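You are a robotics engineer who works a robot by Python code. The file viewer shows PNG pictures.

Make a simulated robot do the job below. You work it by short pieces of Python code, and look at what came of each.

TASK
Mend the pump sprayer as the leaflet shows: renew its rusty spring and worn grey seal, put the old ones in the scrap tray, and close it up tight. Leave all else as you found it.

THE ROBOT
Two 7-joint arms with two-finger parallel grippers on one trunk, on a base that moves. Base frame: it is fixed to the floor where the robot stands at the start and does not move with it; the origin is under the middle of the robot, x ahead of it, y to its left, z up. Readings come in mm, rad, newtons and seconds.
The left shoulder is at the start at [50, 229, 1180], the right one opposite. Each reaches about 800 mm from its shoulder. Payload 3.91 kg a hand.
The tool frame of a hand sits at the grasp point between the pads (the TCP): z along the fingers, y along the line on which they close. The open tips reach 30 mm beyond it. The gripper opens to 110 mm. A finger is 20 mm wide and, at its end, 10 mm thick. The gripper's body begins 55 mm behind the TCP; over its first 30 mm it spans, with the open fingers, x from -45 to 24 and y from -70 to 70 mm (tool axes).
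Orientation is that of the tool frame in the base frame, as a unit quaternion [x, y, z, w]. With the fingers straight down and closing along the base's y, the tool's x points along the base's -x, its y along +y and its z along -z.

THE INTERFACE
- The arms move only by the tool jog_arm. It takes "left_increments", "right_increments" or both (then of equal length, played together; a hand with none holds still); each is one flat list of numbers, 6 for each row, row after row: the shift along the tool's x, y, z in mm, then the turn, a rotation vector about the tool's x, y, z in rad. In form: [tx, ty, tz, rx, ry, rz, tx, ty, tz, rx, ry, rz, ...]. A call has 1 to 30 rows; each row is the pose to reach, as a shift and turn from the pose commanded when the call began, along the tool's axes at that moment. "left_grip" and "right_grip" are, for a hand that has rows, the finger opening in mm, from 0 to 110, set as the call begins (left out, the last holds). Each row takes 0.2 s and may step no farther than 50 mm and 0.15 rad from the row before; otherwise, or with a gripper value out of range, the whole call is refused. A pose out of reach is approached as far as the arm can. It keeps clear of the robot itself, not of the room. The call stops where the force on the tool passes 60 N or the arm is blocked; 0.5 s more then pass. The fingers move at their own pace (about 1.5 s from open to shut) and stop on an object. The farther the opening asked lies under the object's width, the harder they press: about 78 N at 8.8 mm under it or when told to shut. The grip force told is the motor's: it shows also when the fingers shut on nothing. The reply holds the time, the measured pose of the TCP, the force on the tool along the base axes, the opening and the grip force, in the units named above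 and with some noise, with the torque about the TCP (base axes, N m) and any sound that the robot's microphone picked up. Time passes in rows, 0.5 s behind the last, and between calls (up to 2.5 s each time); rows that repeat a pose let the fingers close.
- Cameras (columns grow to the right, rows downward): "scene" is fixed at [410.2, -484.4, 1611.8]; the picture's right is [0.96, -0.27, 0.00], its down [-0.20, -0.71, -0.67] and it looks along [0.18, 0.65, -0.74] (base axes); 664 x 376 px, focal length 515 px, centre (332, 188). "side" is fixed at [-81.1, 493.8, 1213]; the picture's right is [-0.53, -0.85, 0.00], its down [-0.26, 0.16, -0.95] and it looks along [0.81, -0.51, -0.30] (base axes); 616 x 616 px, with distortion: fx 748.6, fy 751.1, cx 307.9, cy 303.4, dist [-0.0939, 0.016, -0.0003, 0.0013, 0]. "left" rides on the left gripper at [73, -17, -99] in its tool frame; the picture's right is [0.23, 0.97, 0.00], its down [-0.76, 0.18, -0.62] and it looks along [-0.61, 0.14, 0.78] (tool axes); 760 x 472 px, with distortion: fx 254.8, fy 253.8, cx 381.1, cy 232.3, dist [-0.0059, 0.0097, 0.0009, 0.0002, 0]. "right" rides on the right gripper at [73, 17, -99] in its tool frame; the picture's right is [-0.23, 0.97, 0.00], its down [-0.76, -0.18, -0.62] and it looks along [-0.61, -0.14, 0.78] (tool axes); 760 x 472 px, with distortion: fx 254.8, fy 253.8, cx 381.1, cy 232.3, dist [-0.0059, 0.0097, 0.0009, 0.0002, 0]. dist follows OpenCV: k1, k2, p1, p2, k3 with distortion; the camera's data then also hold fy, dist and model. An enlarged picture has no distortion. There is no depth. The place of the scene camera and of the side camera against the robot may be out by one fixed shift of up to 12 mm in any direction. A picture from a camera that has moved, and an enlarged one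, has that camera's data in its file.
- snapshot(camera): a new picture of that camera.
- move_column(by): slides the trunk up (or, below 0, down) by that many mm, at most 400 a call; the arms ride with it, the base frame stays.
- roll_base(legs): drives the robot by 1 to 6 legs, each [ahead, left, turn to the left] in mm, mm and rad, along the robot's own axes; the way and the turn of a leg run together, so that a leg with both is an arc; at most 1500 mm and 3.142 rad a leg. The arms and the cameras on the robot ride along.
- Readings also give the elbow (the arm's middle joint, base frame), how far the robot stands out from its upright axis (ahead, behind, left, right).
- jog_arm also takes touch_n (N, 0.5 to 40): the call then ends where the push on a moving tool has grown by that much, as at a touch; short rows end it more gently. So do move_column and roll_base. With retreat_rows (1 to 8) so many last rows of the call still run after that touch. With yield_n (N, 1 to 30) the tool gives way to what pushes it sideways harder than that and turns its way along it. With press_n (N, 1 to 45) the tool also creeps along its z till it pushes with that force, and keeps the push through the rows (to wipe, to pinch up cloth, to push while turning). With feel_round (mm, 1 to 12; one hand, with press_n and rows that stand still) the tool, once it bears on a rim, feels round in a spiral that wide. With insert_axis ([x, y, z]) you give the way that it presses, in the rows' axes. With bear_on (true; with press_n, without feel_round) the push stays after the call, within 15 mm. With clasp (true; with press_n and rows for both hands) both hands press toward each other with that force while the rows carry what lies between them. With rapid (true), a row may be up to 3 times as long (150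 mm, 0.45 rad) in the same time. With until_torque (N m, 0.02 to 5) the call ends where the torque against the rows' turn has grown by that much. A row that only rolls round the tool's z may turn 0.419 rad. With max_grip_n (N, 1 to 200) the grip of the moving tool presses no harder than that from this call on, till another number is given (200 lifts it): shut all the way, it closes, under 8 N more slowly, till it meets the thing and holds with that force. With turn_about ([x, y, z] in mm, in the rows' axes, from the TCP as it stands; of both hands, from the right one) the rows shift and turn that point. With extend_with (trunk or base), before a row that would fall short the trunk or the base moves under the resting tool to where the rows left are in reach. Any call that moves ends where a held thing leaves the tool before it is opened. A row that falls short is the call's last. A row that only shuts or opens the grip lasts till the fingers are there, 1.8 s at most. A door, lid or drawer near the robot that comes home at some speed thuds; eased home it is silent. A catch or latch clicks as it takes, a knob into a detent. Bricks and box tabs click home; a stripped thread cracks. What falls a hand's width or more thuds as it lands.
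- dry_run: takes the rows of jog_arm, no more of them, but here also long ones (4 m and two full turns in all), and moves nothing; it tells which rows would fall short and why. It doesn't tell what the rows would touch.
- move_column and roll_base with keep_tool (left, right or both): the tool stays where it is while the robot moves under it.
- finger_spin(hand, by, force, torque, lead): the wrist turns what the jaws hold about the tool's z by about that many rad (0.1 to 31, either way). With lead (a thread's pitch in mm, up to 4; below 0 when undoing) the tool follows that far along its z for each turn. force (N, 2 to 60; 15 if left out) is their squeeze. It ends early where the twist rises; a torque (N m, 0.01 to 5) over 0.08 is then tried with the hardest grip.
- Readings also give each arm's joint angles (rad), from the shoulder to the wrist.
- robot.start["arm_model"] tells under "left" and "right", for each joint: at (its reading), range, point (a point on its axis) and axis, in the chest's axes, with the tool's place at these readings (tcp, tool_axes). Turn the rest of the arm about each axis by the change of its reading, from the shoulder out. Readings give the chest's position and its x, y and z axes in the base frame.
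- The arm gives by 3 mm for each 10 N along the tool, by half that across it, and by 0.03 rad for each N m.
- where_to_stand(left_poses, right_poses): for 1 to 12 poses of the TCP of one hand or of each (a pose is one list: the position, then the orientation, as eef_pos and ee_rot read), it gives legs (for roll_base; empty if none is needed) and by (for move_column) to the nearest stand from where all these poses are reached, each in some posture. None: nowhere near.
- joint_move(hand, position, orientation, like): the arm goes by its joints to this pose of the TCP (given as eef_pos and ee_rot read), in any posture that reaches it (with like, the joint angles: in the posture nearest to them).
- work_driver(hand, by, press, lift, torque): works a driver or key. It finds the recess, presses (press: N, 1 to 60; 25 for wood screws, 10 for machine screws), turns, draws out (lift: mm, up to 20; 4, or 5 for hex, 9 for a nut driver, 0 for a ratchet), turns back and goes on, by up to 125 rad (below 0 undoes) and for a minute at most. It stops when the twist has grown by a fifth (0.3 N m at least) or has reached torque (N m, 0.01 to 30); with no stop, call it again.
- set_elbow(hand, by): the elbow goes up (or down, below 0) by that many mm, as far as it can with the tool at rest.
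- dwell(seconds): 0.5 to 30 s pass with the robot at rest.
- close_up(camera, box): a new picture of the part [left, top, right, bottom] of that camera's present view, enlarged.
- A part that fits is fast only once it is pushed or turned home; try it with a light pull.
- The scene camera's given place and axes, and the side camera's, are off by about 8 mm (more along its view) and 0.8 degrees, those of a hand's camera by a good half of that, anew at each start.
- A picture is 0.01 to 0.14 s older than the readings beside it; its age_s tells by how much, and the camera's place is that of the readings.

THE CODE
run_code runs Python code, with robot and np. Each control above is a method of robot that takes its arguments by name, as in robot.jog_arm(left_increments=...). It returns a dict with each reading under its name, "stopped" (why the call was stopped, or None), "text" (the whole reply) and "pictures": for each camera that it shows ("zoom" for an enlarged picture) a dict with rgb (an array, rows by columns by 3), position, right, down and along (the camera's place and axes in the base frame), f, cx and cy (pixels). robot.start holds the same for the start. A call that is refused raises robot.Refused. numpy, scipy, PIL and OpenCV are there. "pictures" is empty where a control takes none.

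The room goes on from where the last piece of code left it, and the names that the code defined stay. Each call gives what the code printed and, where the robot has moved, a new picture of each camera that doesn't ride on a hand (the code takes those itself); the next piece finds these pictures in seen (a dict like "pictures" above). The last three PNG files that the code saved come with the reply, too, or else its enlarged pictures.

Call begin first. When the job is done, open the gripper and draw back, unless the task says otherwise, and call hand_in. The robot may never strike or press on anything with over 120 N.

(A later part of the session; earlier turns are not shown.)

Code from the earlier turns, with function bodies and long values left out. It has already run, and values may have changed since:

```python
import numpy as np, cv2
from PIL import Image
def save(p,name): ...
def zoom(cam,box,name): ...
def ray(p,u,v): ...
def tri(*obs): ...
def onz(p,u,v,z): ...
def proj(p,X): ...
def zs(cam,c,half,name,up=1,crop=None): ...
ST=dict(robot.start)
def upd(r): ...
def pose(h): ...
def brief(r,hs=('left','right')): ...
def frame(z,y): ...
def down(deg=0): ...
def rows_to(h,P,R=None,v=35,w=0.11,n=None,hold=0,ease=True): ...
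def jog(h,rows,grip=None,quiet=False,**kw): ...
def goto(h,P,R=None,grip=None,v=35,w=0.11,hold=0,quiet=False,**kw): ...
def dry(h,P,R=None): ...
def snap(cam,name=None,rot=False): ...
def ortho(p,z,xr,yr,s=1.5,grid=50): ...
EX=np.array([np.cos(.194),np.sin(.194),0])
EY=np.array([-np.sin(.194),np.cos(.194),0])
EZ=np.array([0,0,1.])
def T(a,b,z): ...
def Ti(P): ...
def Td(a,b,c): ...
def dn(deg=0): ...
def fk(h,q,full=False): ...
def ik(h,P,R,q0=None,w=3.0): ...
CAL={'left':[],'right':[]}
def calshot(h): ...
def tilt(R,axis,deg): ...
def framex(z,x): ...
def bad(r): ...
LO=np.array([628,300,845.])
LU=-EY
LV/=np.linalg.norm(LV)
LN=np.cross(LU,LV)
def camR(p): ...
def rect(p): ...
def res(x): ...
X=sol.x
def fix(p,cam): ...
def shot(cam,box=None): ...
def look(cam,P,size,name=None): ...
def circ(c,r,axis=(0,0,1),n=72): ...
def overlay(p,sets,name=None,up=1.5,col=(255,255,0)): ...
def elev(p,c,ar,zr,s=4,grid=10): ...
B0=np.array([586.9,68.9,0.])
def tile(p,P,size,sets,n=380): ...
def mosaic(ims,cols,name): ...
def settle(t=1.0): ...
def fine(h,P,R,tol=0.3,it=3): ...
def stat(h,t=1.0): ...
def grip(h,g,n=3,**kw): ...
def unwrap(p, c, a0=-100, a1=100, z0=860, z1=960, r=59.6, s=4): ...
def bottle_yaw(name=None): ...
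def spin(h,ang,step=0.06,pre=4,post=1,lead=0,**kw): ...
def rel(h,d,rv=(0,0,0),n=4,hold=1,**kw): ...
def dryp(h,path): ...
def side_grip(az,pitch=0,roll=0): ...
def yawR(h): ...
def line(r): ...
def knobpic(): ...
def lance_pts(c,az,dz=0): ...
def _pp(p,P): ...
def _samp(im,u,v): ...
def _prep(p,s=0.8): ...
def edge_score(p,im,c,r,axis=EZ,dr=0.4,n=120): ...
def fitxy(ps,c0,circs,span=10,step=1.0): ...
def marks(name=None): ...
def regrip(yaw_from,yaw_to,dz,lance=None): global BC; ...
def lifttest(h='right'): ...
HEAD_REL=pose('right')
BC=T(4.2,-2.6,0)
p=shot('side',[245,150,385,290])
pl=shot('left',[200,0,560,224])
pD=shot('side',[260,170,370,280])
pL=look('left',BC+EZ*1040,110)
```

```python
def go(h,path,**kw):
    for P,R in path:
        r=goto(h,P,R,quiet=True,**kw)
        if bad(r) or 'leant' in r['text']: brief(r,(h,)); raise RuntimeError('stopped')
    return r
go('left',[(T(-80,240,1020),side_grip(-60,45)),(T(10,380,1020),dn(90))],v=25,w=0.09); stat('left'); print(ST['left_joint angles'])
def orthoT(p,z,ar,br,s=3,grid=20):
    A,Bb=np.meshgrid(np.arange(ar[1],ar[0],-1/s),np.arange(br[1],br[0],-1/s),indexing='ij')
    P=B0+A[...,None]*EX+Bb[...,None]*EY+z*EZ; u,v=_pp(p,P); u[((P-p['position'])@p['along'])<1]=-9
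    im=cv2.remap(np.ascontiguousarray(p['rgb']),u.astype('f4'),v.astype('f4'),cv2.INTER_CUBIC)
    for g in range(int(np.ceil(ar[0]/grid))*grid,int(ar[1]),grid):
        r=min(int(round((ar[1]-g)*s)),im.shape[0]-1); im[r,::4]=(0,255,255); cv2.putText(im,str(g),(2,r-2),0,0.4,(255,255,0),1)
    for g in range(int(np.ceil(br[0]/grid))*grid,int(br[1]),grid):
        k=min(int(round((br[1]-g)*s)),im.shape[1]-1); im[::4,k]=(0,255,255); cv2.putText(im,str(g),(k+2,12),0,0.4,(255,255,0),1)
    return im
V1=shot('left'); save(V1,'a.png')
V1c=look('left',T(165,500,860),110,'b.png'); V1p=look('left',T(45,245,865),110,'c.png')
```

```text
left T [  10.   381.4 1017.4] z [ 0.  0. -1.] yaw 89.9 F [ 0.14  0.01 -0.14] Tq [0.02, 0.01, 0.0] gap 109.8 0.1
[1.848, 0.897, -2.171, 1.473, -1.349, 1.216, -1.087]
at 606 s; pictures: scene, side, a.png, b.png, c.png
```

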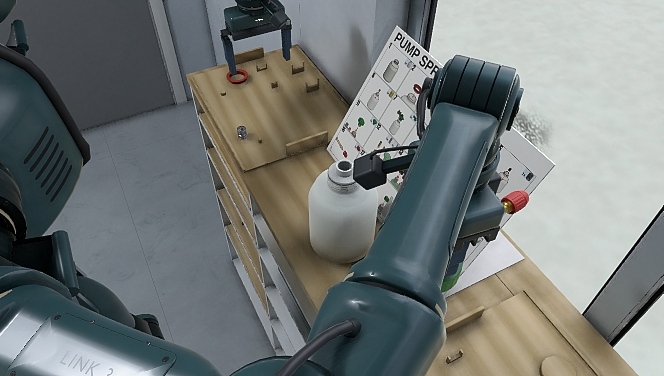

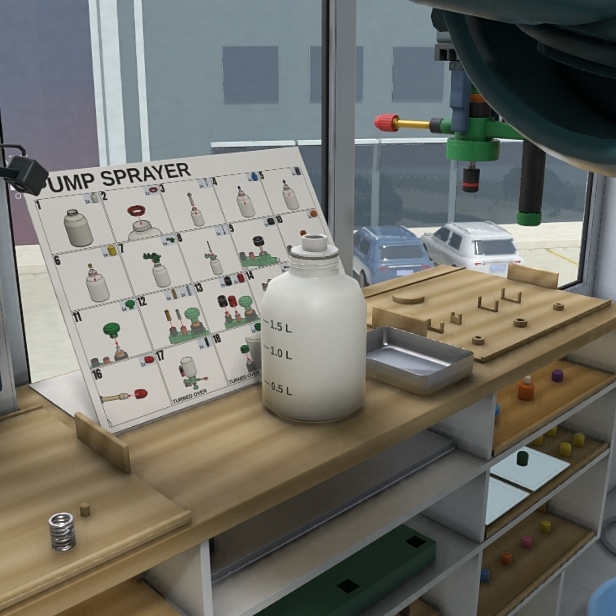

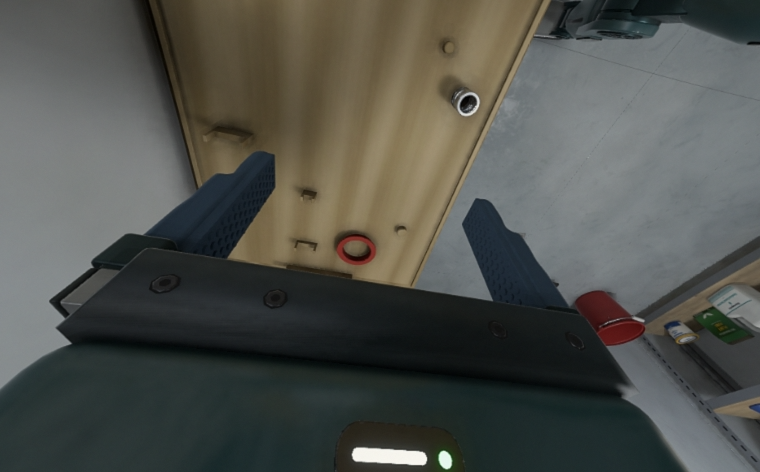

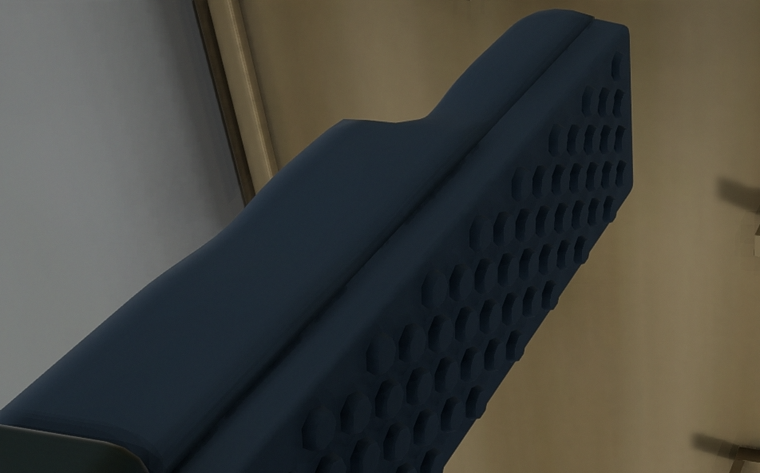

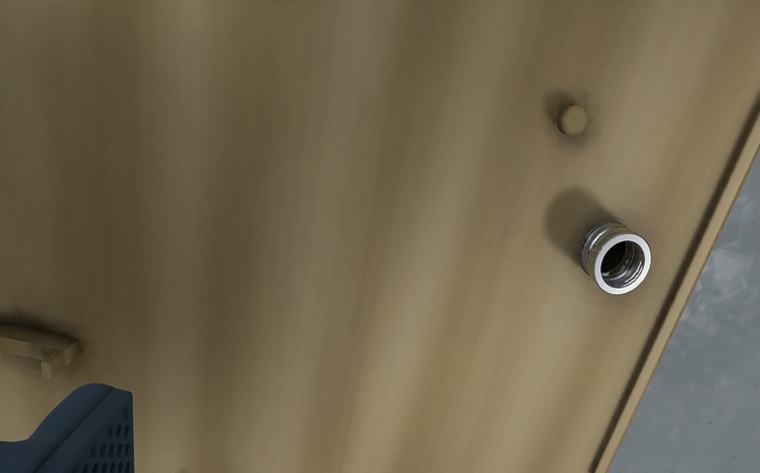

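```python
go('left',[(T(30,330,1000),dn(0))]); stat('left')
V2=shot('left'); V2p=look('left',T(45,245,865),130,'b.png'); V2s=look('left',T(-66,340,865),60)
go('left',[(T(40,480,1000),dn(0))]); stat('left')
V3=shot('left'); V3s=look('left',T(0,553,858),80,'c.png'); V3sp=look('left',T(-66,340,865),60)
Image.fromarray(np.vstack([orthoT(V2,850,(-110,130),(200,640),2.5),orthoT(V3,850,(-110,130),(200,640),2.5)])).save('a.png')
```

```text
left T [  30.5  328.8 1001.1] z [-0.008  0.001 -1.   ] yaw -0.1 F [-0.1   0.2   0.01] Tq [0.0, 0.01, 0.0] gap 109.8 0.2
left T [ 38.9 480.3 999.6] z [ 0.006 -0.001 -1.   ] yaw 0.1 F [-0.19  0.25 -0.36] Tq [-0.02, -0.03, 0.04] gap 109.8 0.0
at 613 s; pictures: scene, side, b.png, c.png, a.png
```

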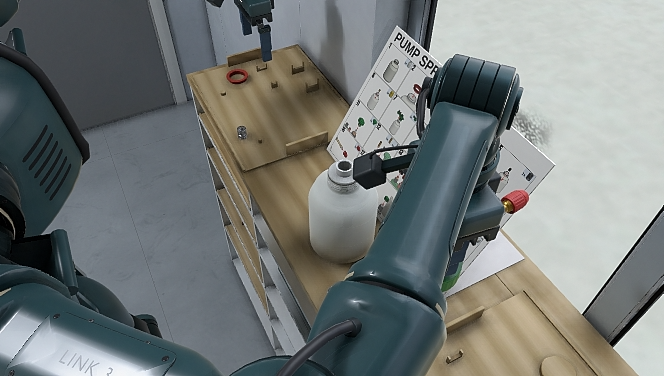

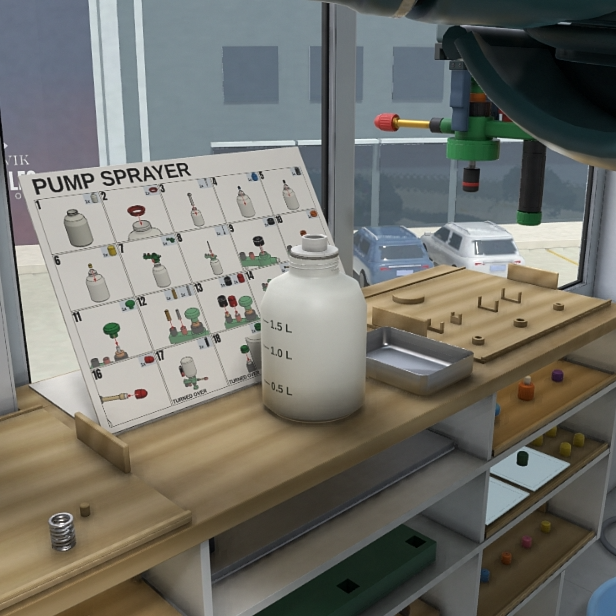

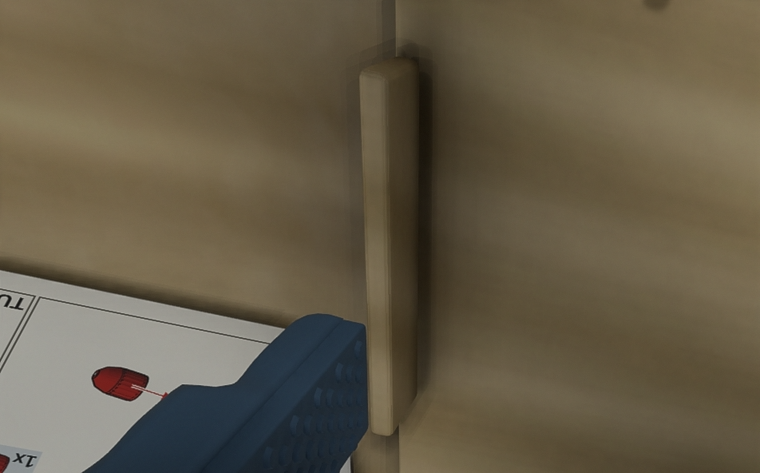

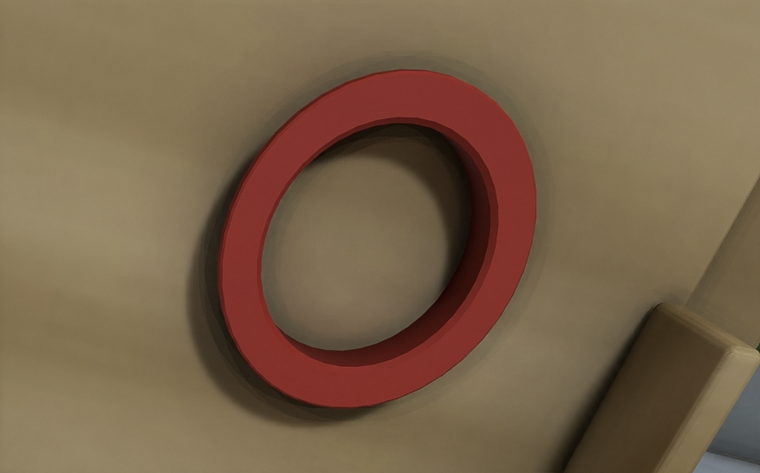

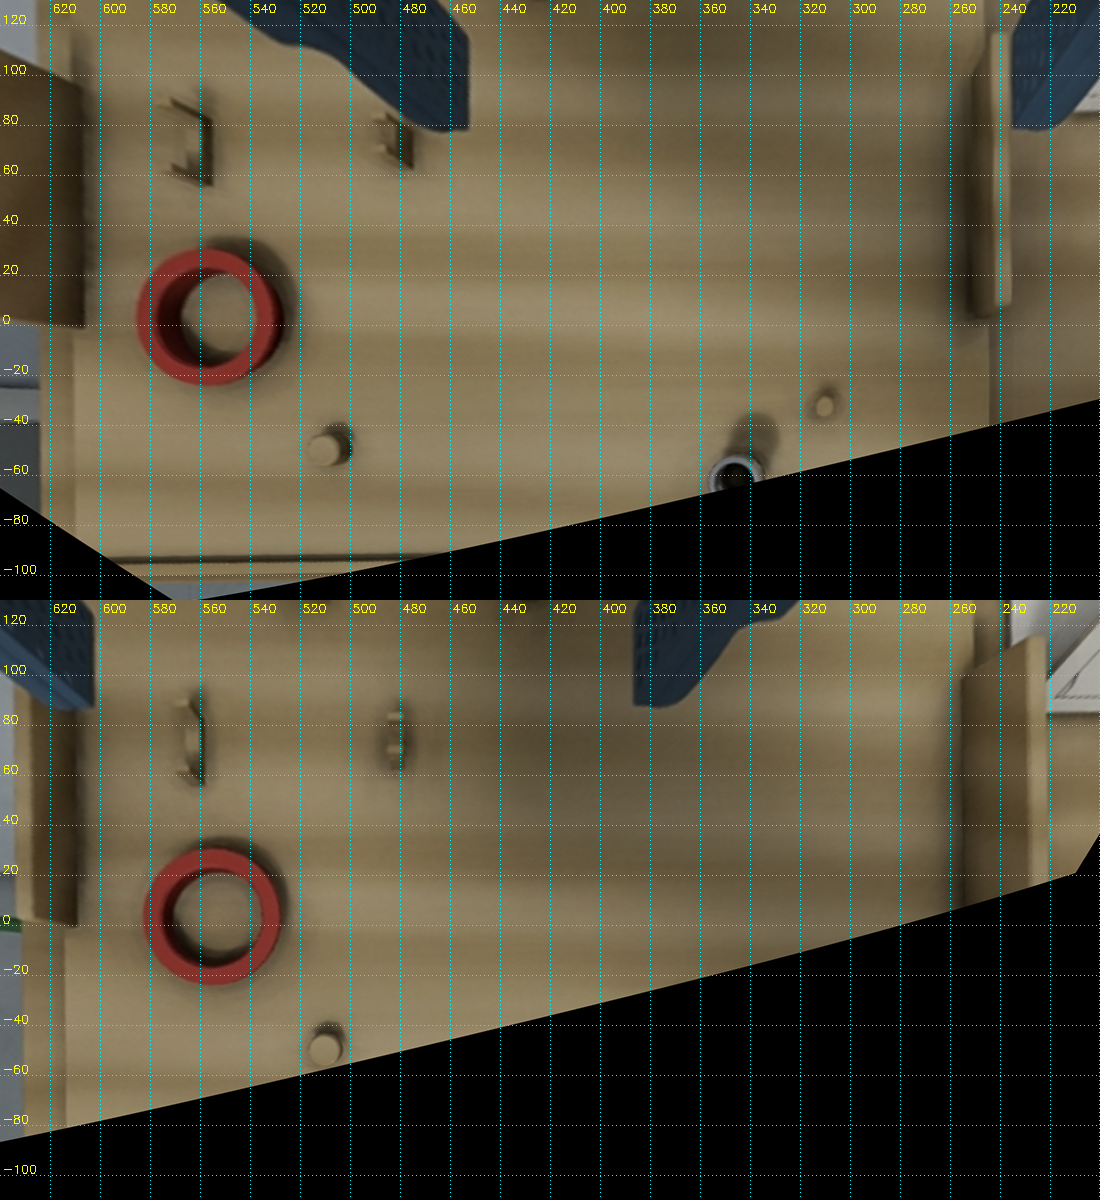

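```python
def touchdown(h,P,R,depth,tn=3):
    goto(h,P,R,v=20,quiet=True); settle()
    r=rel(h,[0,0,-depth],n=int(depth/1.5),hold=0,touch_n=tn,quiet=True); r2=settle(); p=pose(h)[0]
    print('touch',bool(r['stopped']),np.round(Ti(p),1),'F',r2[h+'_mean force']); return p
grip('left',10,quiet=True)
pb=touchdown('left',T(30,400,890),dn(0),22)
rel('left',[0,0,40],quiet=True)
goto('left',T(45,249,925),dn(90),quiet=True)
pp=touchdown('left',T(45,249,914),dn(90),20)
rel('left',[0,0,40],quiet=True)
goto('left',T(45,280,940),dn(90),quiet=True); goto('left',T(45,272,890),dn(90),v=10,quiet=True); settle()
r=rel('left',-EY*14,n=12,hold=0,touch_n=2,quiet=True); stat('left'); print(r['stopped'])
rel('left',EY*15,quiet=True); go('left',[(T(30,300,1000),dn(90))])
n_=LN+X[24]*LU+X[25]*LV; n_/=np.linalg.norm(n_); o0=LO+210*LU+150*LV+X[26]*LN; u_=LU-n_*(LU@n_); u_/=np.linalg.norm(u_); v_=np.cross(n_,u_)
def leaf(p,ur,vr,s=12):
    A,Bb=np.meshgrid(np.arange(ur[0],ur[1],1/s),np.arange(vr[1],vr[0],-1/s)); P=o0+(A[...,None]-210)*u_+(Bb[...,None]-150)*v_
    u,v=_pp(p,P); return cv2.remap(np.ascontiguousarray(p['rgb']),u.astype('f4'),v.astype('f4'),cv2.INTER_CUBIC)
def lp(u,v): return o0+(u-210)*u_+(v-150)*v_
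a=leaf(look('side',lp(55,165),100),(15,95),(130,200),10)
b=leaf(fix(CAL['right'][6][0],'right'),(270,410),(190,260),10); b2=leaf(fix(CAL['right'][6][1],'right'),(270,410),(190,260),10)
Image.fromarray(a).save('a.png'); Image.fromarray(np.maximum(b,b2)).save('b.png')
```

```text
touch True [ 29.1 399.1 876.5] F [0.26, -0.05, 0.51]
touch True [ 44.5 249.5 905.3] F [0.03, 0.46, 0.34]
left T [ 44.4 258.1 892.2] z [ 0.003 -0.003 -1.   ] yaw 89.8 F [0.1  1.59 0.53] Tq [0.05, 0.04, 0.0] gap 9.4 0.1
None
at 642 s; pictures: scene, side, a.png, b.png
```

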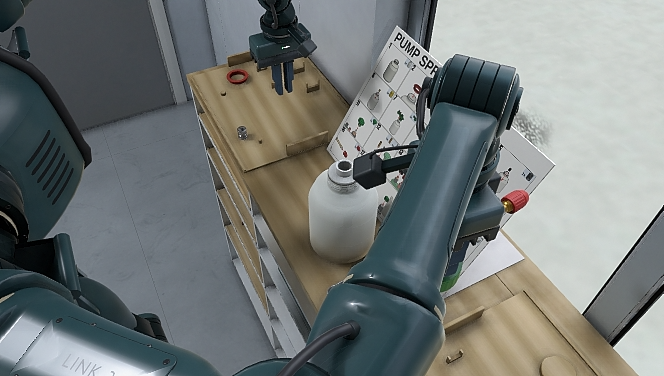

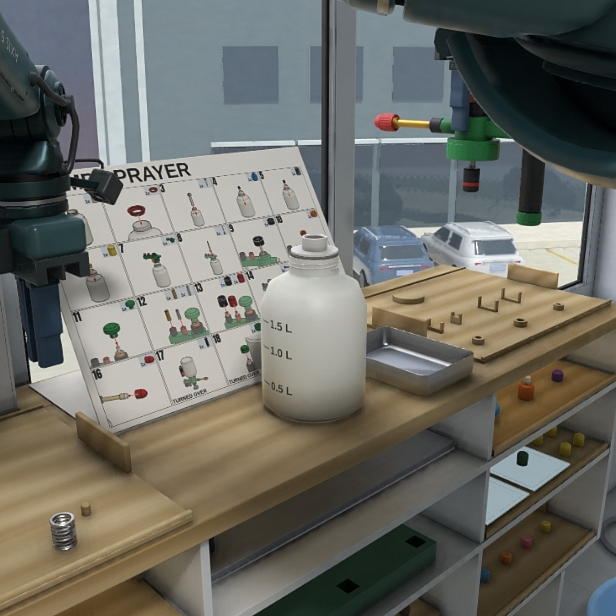

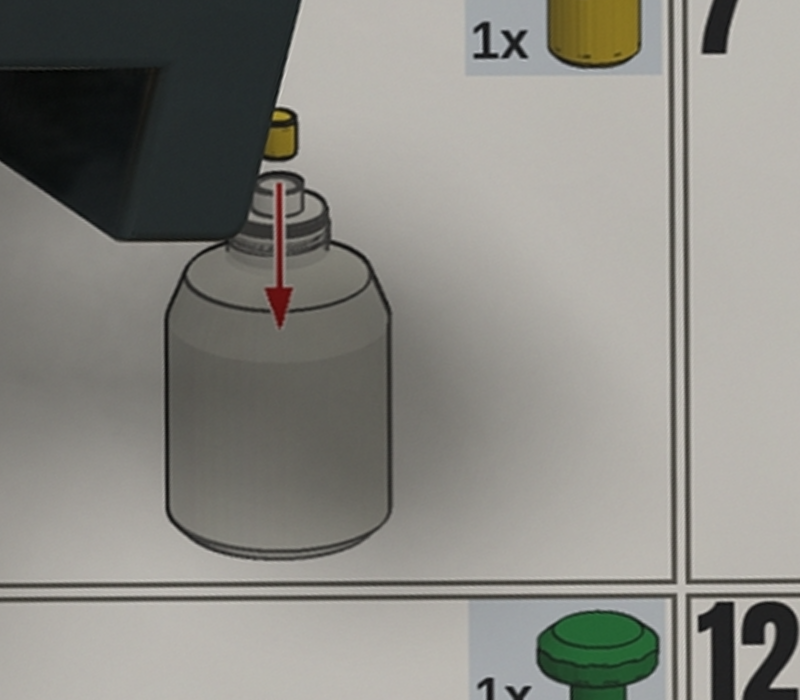

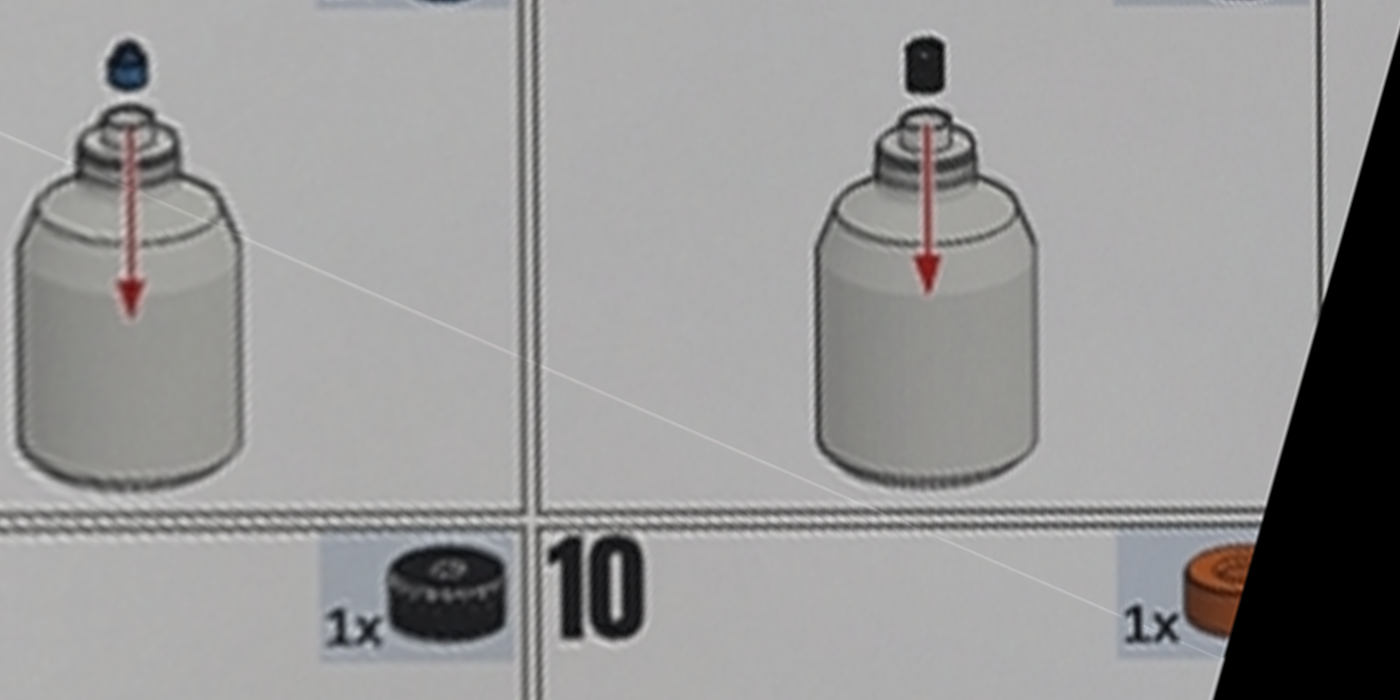

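```python
go('left',[(T(0,230,1130),dn(90)),(T(-10,80,1120),dn(90))],grip=70); stat('left')
W1=look('left',BC+EZ*1030,80,'a.png')
c1=fitxy(W1,BC,[(25.75,1025.3),(13.8,1039.3)],5,0.5); print(Ti(c1))
go('left',[(T(10,20,1115),dn(30))]); stat('left')
W2=look('left',BC+EZ*1030,80)
c2=fitxy(W2,BC,[(25.75,1025.3),(13.8,1039.3)],5,0.5); print(Ti(c2))
overlay(W2,[circ(c2+EZ*1025.3,25.75),circ(c2+EZ*1039.3,13.8),circ(c2+EZ*1038,11)],'b.png');
```

```text
left T [ -10.3   79.6 1118.7] z [ 0.001 -0.002 -1.   ] yaw 89.8 F [-0.12  0.21  0.03] Tq [0.01, 0.0, -0.01] gap 70.0 0.2
[ 4.081 -3.01   0.   ]
left T [   9.9   18.4 1114.8] z [-0.008  0.001 -1.   ] yaw 30.1 F [-0.33  0.03  0.09] Tq [-0.01, 0.01, 0.02] gap 70.0 0.1
[ 3.902 -2.223  0.   ]
at 650 s; pictures: scene, side, a.png, b.png
```

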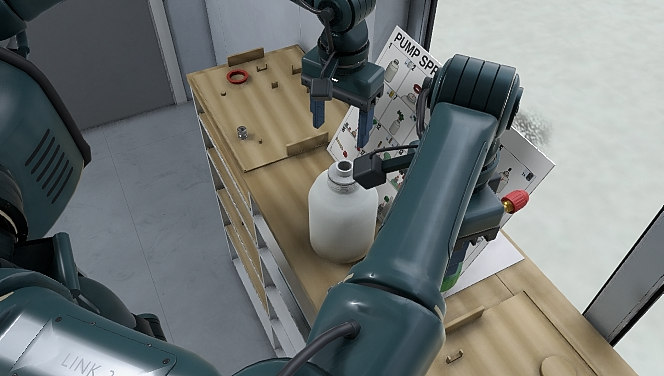

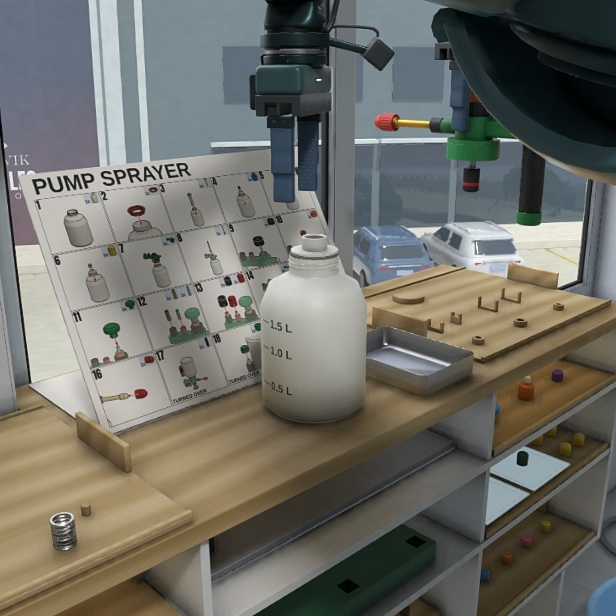

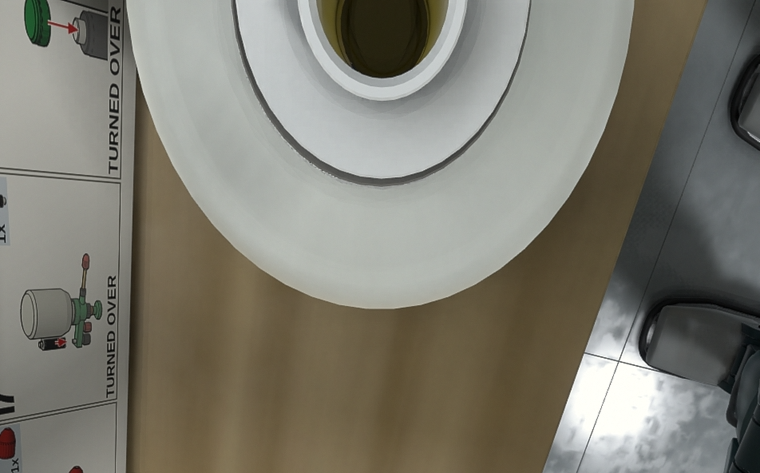

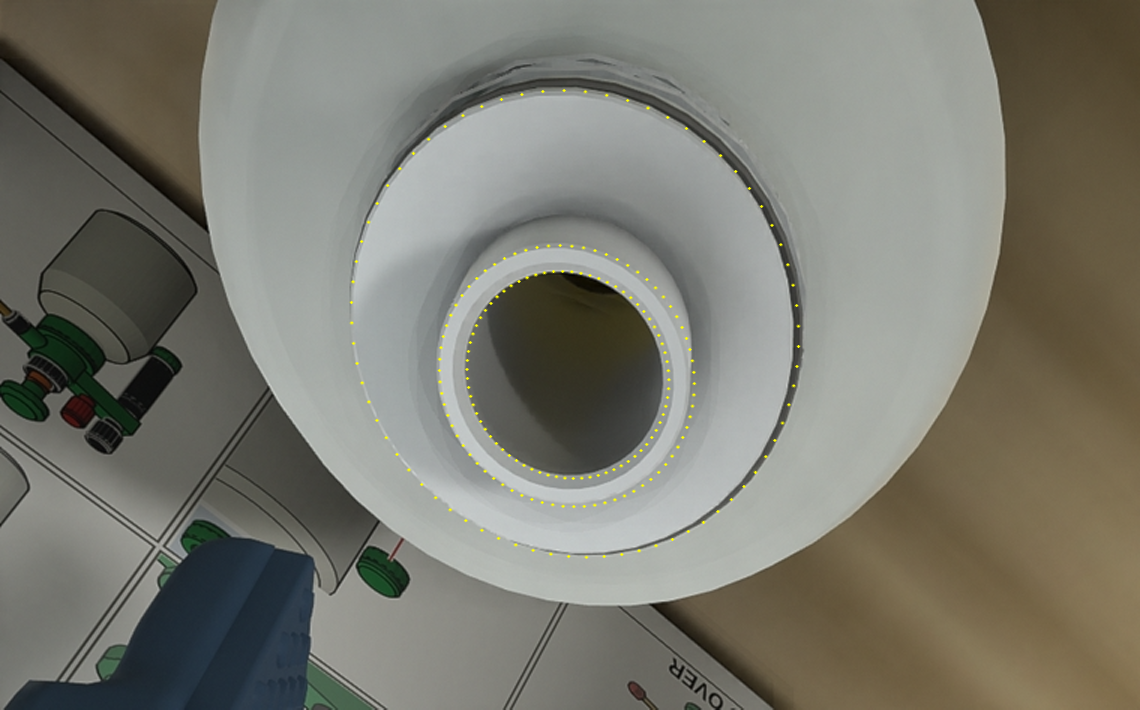

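```python
BC=T(4.0,-2.5,0)
azb=-60; AB=Td(np.cos(np.radians(azb)),np.sin(np.radians(azb)),0); RB=side_grip(azb)
path=[(T(-30,110,1120),dn(120)),(BC-AB*120+EZ*1080,side_grip(azb,45)),(BC-AB*90+EZ*1038,RB)]
dryp('left',path+[(BC-AB*18+EZ*1037,RB),(BC-AB*18+EZ*1245,RB)])
go('left',path,grip=44,w=0.09); fine('left',BC-AB*75+EZ*1037.5,RB,tol=0.6,it=2); print(ST['left_joint angles'])
pl=look('left',BC+EZ*1025,90); c=fitxy(pl,BC,[(25.75,1025.3),(13.8,1039.3)],3,0.5); print(Ti(c))
overlay(pl,[circ(BC+EZ*1025.3,25.75),circ(BC+EZ*1039.3,13.8)],'a.png')
r=goto('left',BC-AB*18+EZ*1037.5,RB,v=5,touch_n=2,quiet=True); print(r['stopped']); fine('left',BC-AB*18+EZ*1037.3,RB,tol=0.6,it=2)
pl=look('left',BC+EZ*1030,90,'b.png'); look('side',BC+EZ*1030,110,'c.png');
```

```text
dry left every row is in reach
fine left err [-0.91 -0.92  1.4 ] ang 0.0051 its 2
[0.668, 0.785, -1.199, 1.873, -2.574, -0.122, 0.326]
[ 3.267 -4.292  0.   ]
None
fine left err [0.06 0.48 0.5 ] ang 0.006 its 2
at 671 s; pictures: scene, side, a.png, b.png, c.png
```

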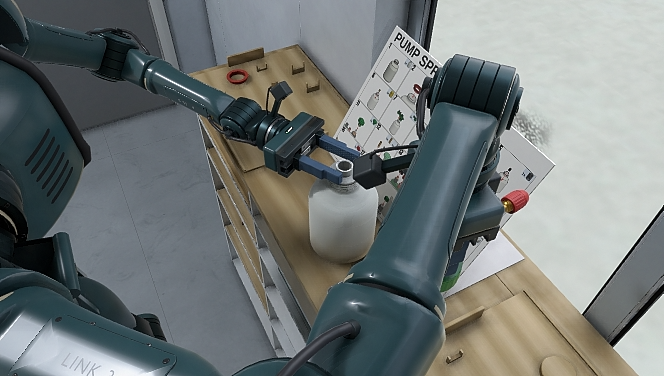

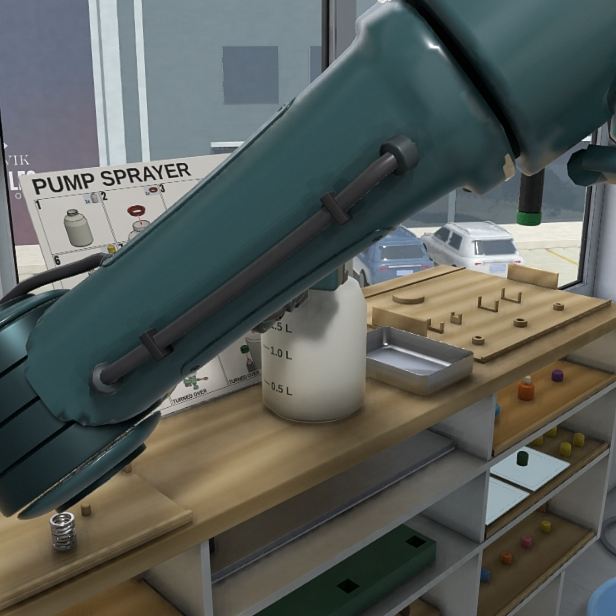

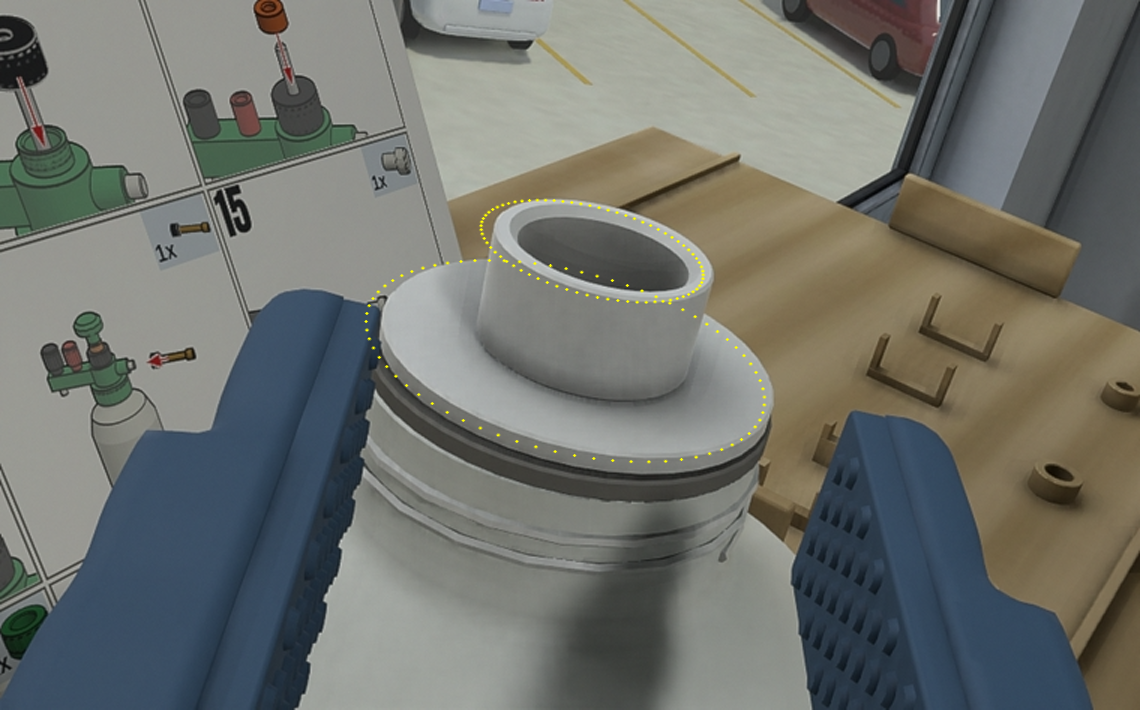

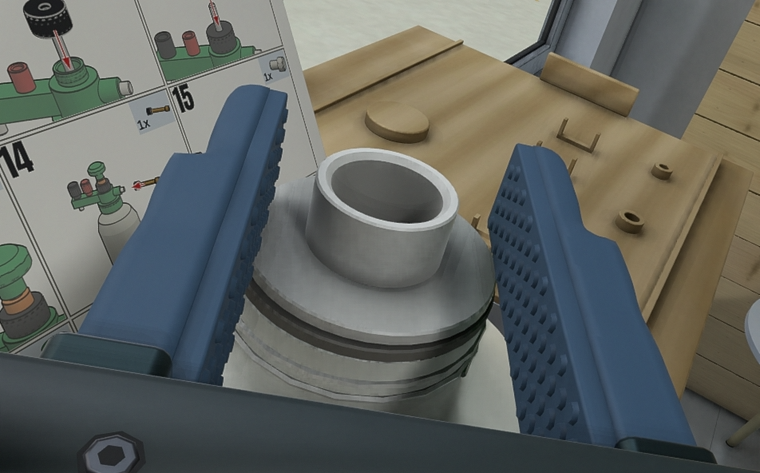

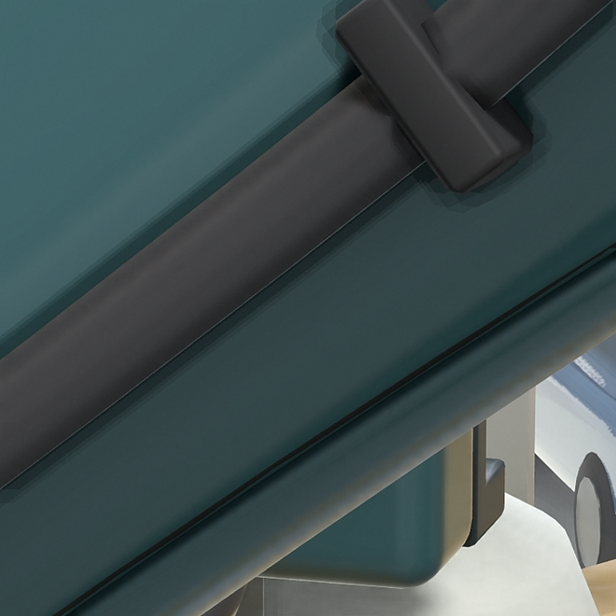

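```python
def intool(h,P): p,R=pose(h); return R.inv().apply(np.array(P)-p)
pl=look('left',BC+EZ*1030,90); c=fitxy(pl,BC,[(25.75,1025.3),(13.8,1039.3)],3,0.5); print('before',Ti(c),intool('left',c+EZ*1039.3))
grip('left',10,n=6,max_grip_n=55,quiet=True); stat('left')
pl=look('left',BC+EZ*1030,90); c=fitxy(pl,BC,[(25.75,1025.3),(13.8,1039.3)],3,0.5); print('after',Ti(c),intool('left',c+EZ*1039.3))
BAR0=pose('left')
rel('left',[0,0,10],n=8,quiet=True); stat('left')
pl=look('left',BC+EZ*1030,90,'b.png'); look('scene',BC+EZ*1020,90,'c.png');
```

```text
before [ 6.333 -4.96   0.   ] [ 2.385 -1.079 20.93 ]
left T [  -5.3   12.8 1036.6] z [ 0.502 -0.865  0.004] yaw 120.1 F [0.26 0.44 0.13] Tq [0.02, -0.01, 0.04] gap 26.5 51.6
after [ 5.362 -5.073  0.   ] [ 2.623 -0.305 20.813]
left T [  -4.    12.5 1047.1] z [ 0.502 -0.865  0.005] yaw 120.1 F [-0.11  0.25 -0.54] Tq [0.03, 0.01, 0.01] gap 26.5 51.6
at 678 s; pictures: scene, side, b.png, c.png
```

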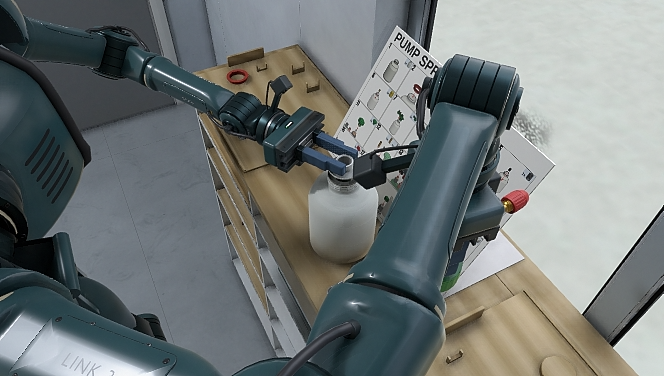

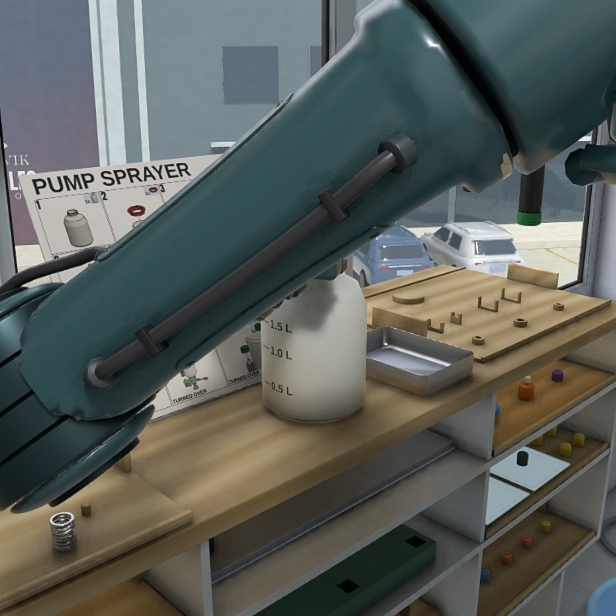

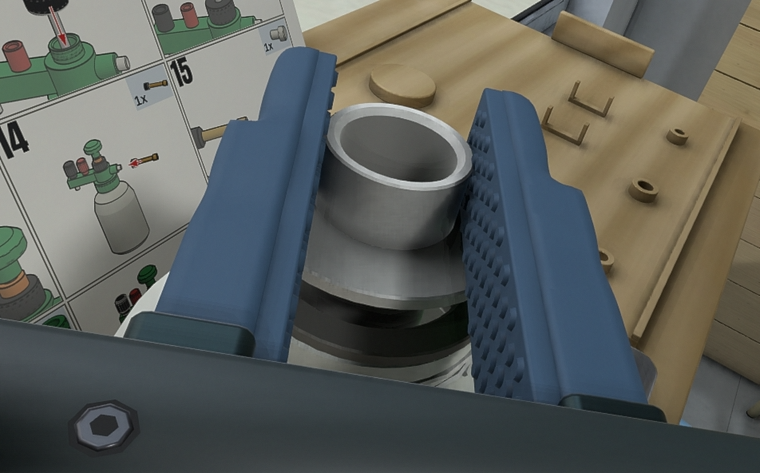

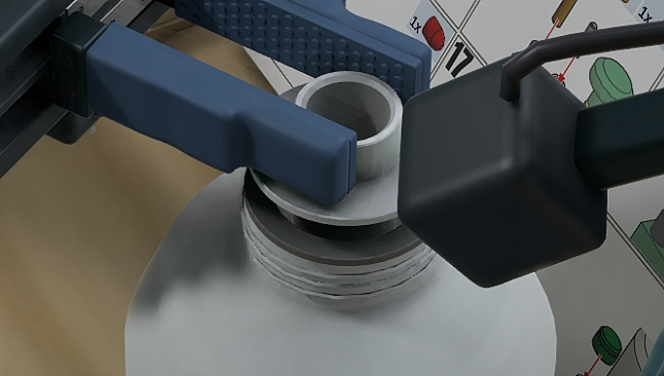

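```python
p0,R0=BAR0
r=goto('left',p0+EZ*100,RB,v=8,touch_n=3,quiet=True); print(r['stopped']); stat('left')
r=goto('left',p0+EZ*205,RB,v=8,touch_n=3,quiet=True); print(r['stopped']); stat('left'); print(ST['left_joint angles'],ST['left_elbow'])
pS=look('scene',BC+EZ*1130,330,'a.png'); pD=look('side',BC+EZ*1130,280,'b.png'); pR=shot('right'); save(pR,'c.png')
```

```text
None
left T [  -5.3   13.7 1136.8] z [ 0.5   -0.866 -0.002] yaw 120.0 F [-0.13  0.11 -1.  ] Tq [-0.01, 0.01, -0.01] gap 26.5 51.5
None
left T [  -6.    12.1 1240.8] z [ 0.502 -0.865 -0.002] yaw 120.1 F [-0.02  0.25 -0.39] Tq [0.04, 0.02, 0.0] gap 26.5 51.4
[1.037, 0.623, -1.0, 2.011, -2.285, 0.41, 0.37] [287.9, 452.3, 1136.3]
at 688 s; pictures: scene, side, a.png, b.png, c.png
```

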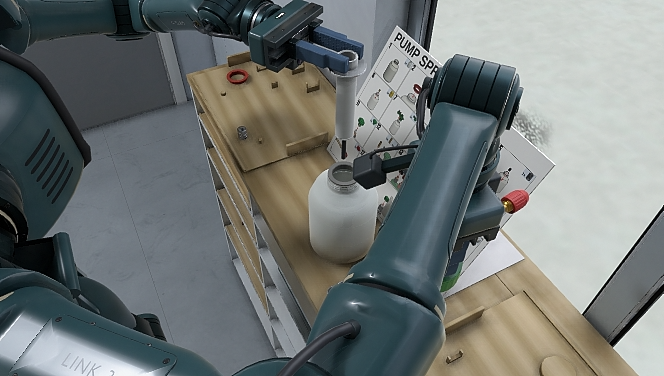

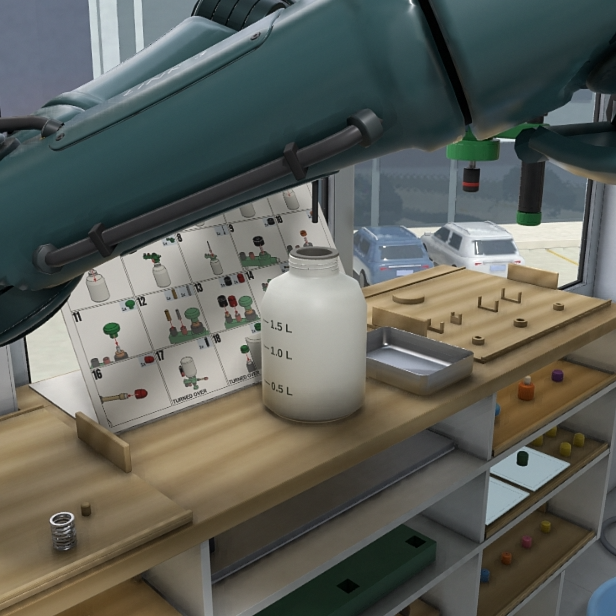

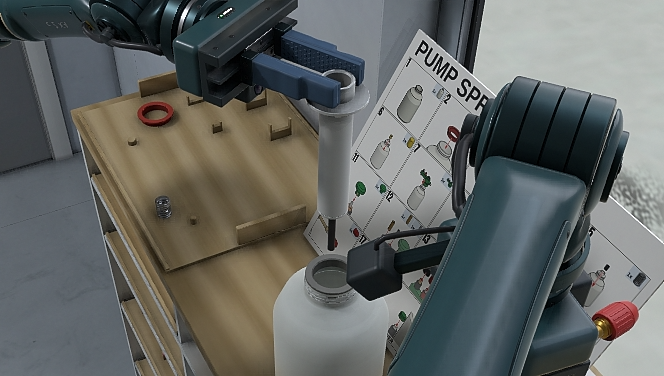

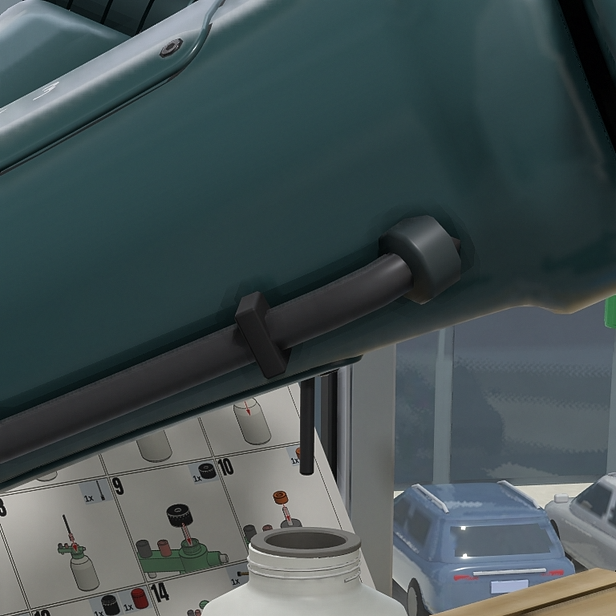

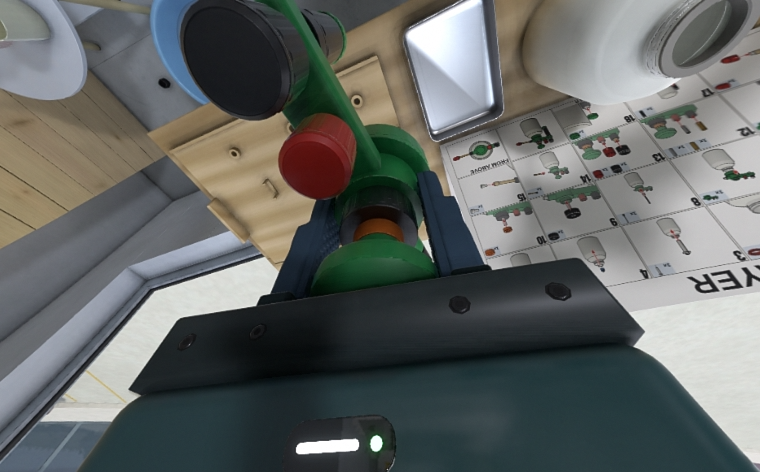

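```python
p,R=pose('left'); ax=p+R.apply([0,0,19])
Image.fromarray(elev(pS,ax,(-50,50),(1010,1270),3.5,10)).save('a.png')
path=[(T(-40,100,1240),side_grip(-70,10)),(T(-10,250,1150),side_grip(-90,45)),(T(25,312,960),side_grip(-90,80))]
dryp('left',path+[(T(25,312,890),side_grip(-90,85))])
go('left',path,v=20,w=0.06); stat('left'); print(ST['left_joint angles'],ST['left_elbow'])
look('scene',T(25,400,920),260,'b.png'); look('side',T(25,360,920),240,'c.png');
```

```text
dry left every row is in reach
left T [ 25.4 311.5 959.7] z [ 0.003 -0.173 -0.985] yaw 90.1 F [ 0.01  0.2  -0.95] Tq [0.01, -0.01, -0.03] gap 26.5 51.5
[1.251, 0.838, -1.428, 1.382, -1.611, 1.349, -1.051] [259.6, 495.8, 1191.0]
at 696 s; pictures: scene, side, a.png, b.png, c.png
```

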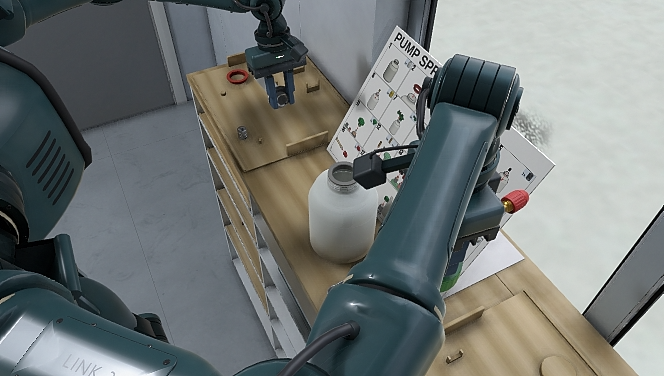

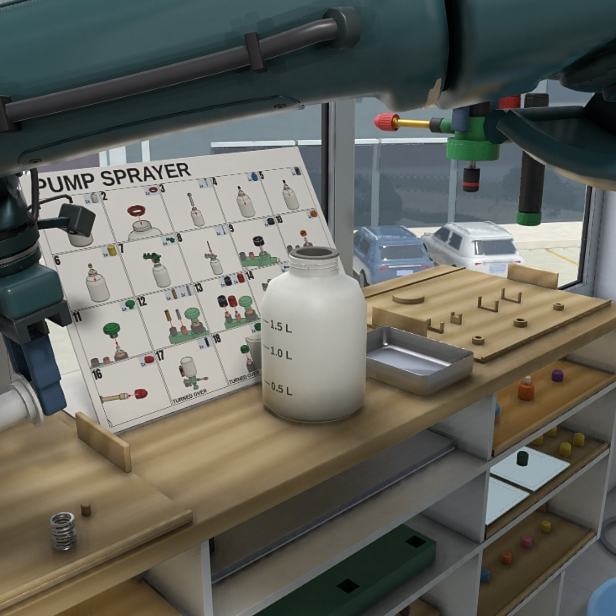

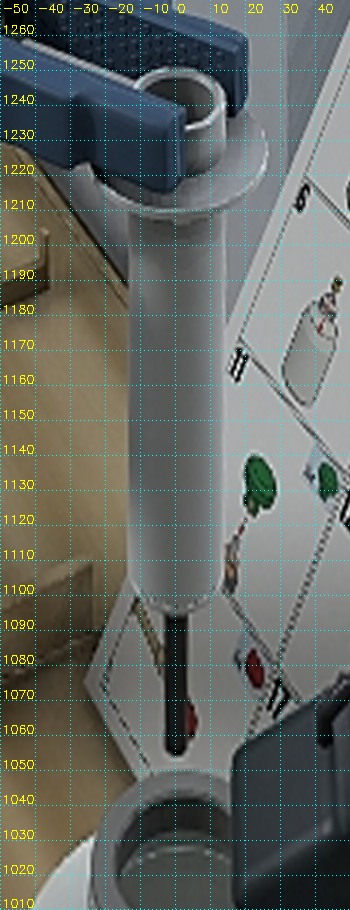

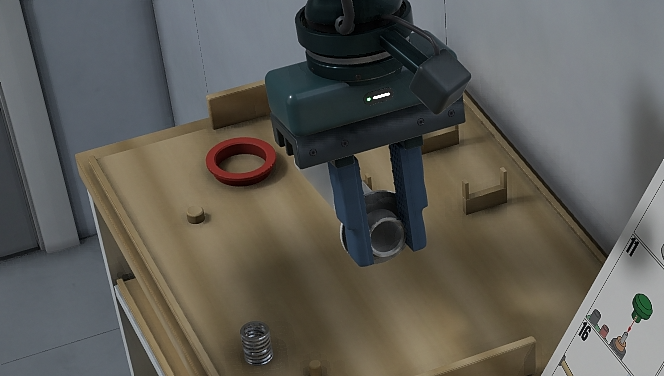

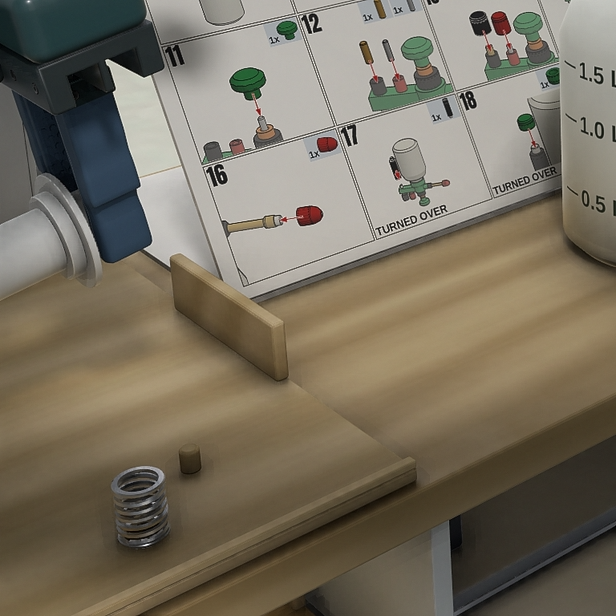

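```python
RL=side_grip(-90,84.3)
goto('left',T(25,312,902),RL,v=10,w=0.04,quiet=True); stat('left')
r=rel('left',[0,0,-14],n=14,hold=0,touch_n=1.5,quiet=True); print(r['stopped']); stat('left')
look('side',T(25,340,880),120,'c.png');
```

```text
left T [ 26.2 313.1 903.6] z [-0.001 -0.099 -0.995] yaw 89.9 F [ 0.4  -0.14 -0.51] Tq [-0.09, 0.02, 0.03] gap 26.5 51.7
stopped in row 13 (left hand): the force on the tool changed by as much as was asked; the commanded pose now lies on the row's line, as far along as the tool got
left T [ 26.8 312.  891.3] z [-0.001 -0.099 -0.995] yaw 89.9 F [-0.23  0.1   0.34] Tq [-0.01, 0.01, -0.04] gap 26.5 51.3
at 703 s; pictures: scene, side, c.png
```

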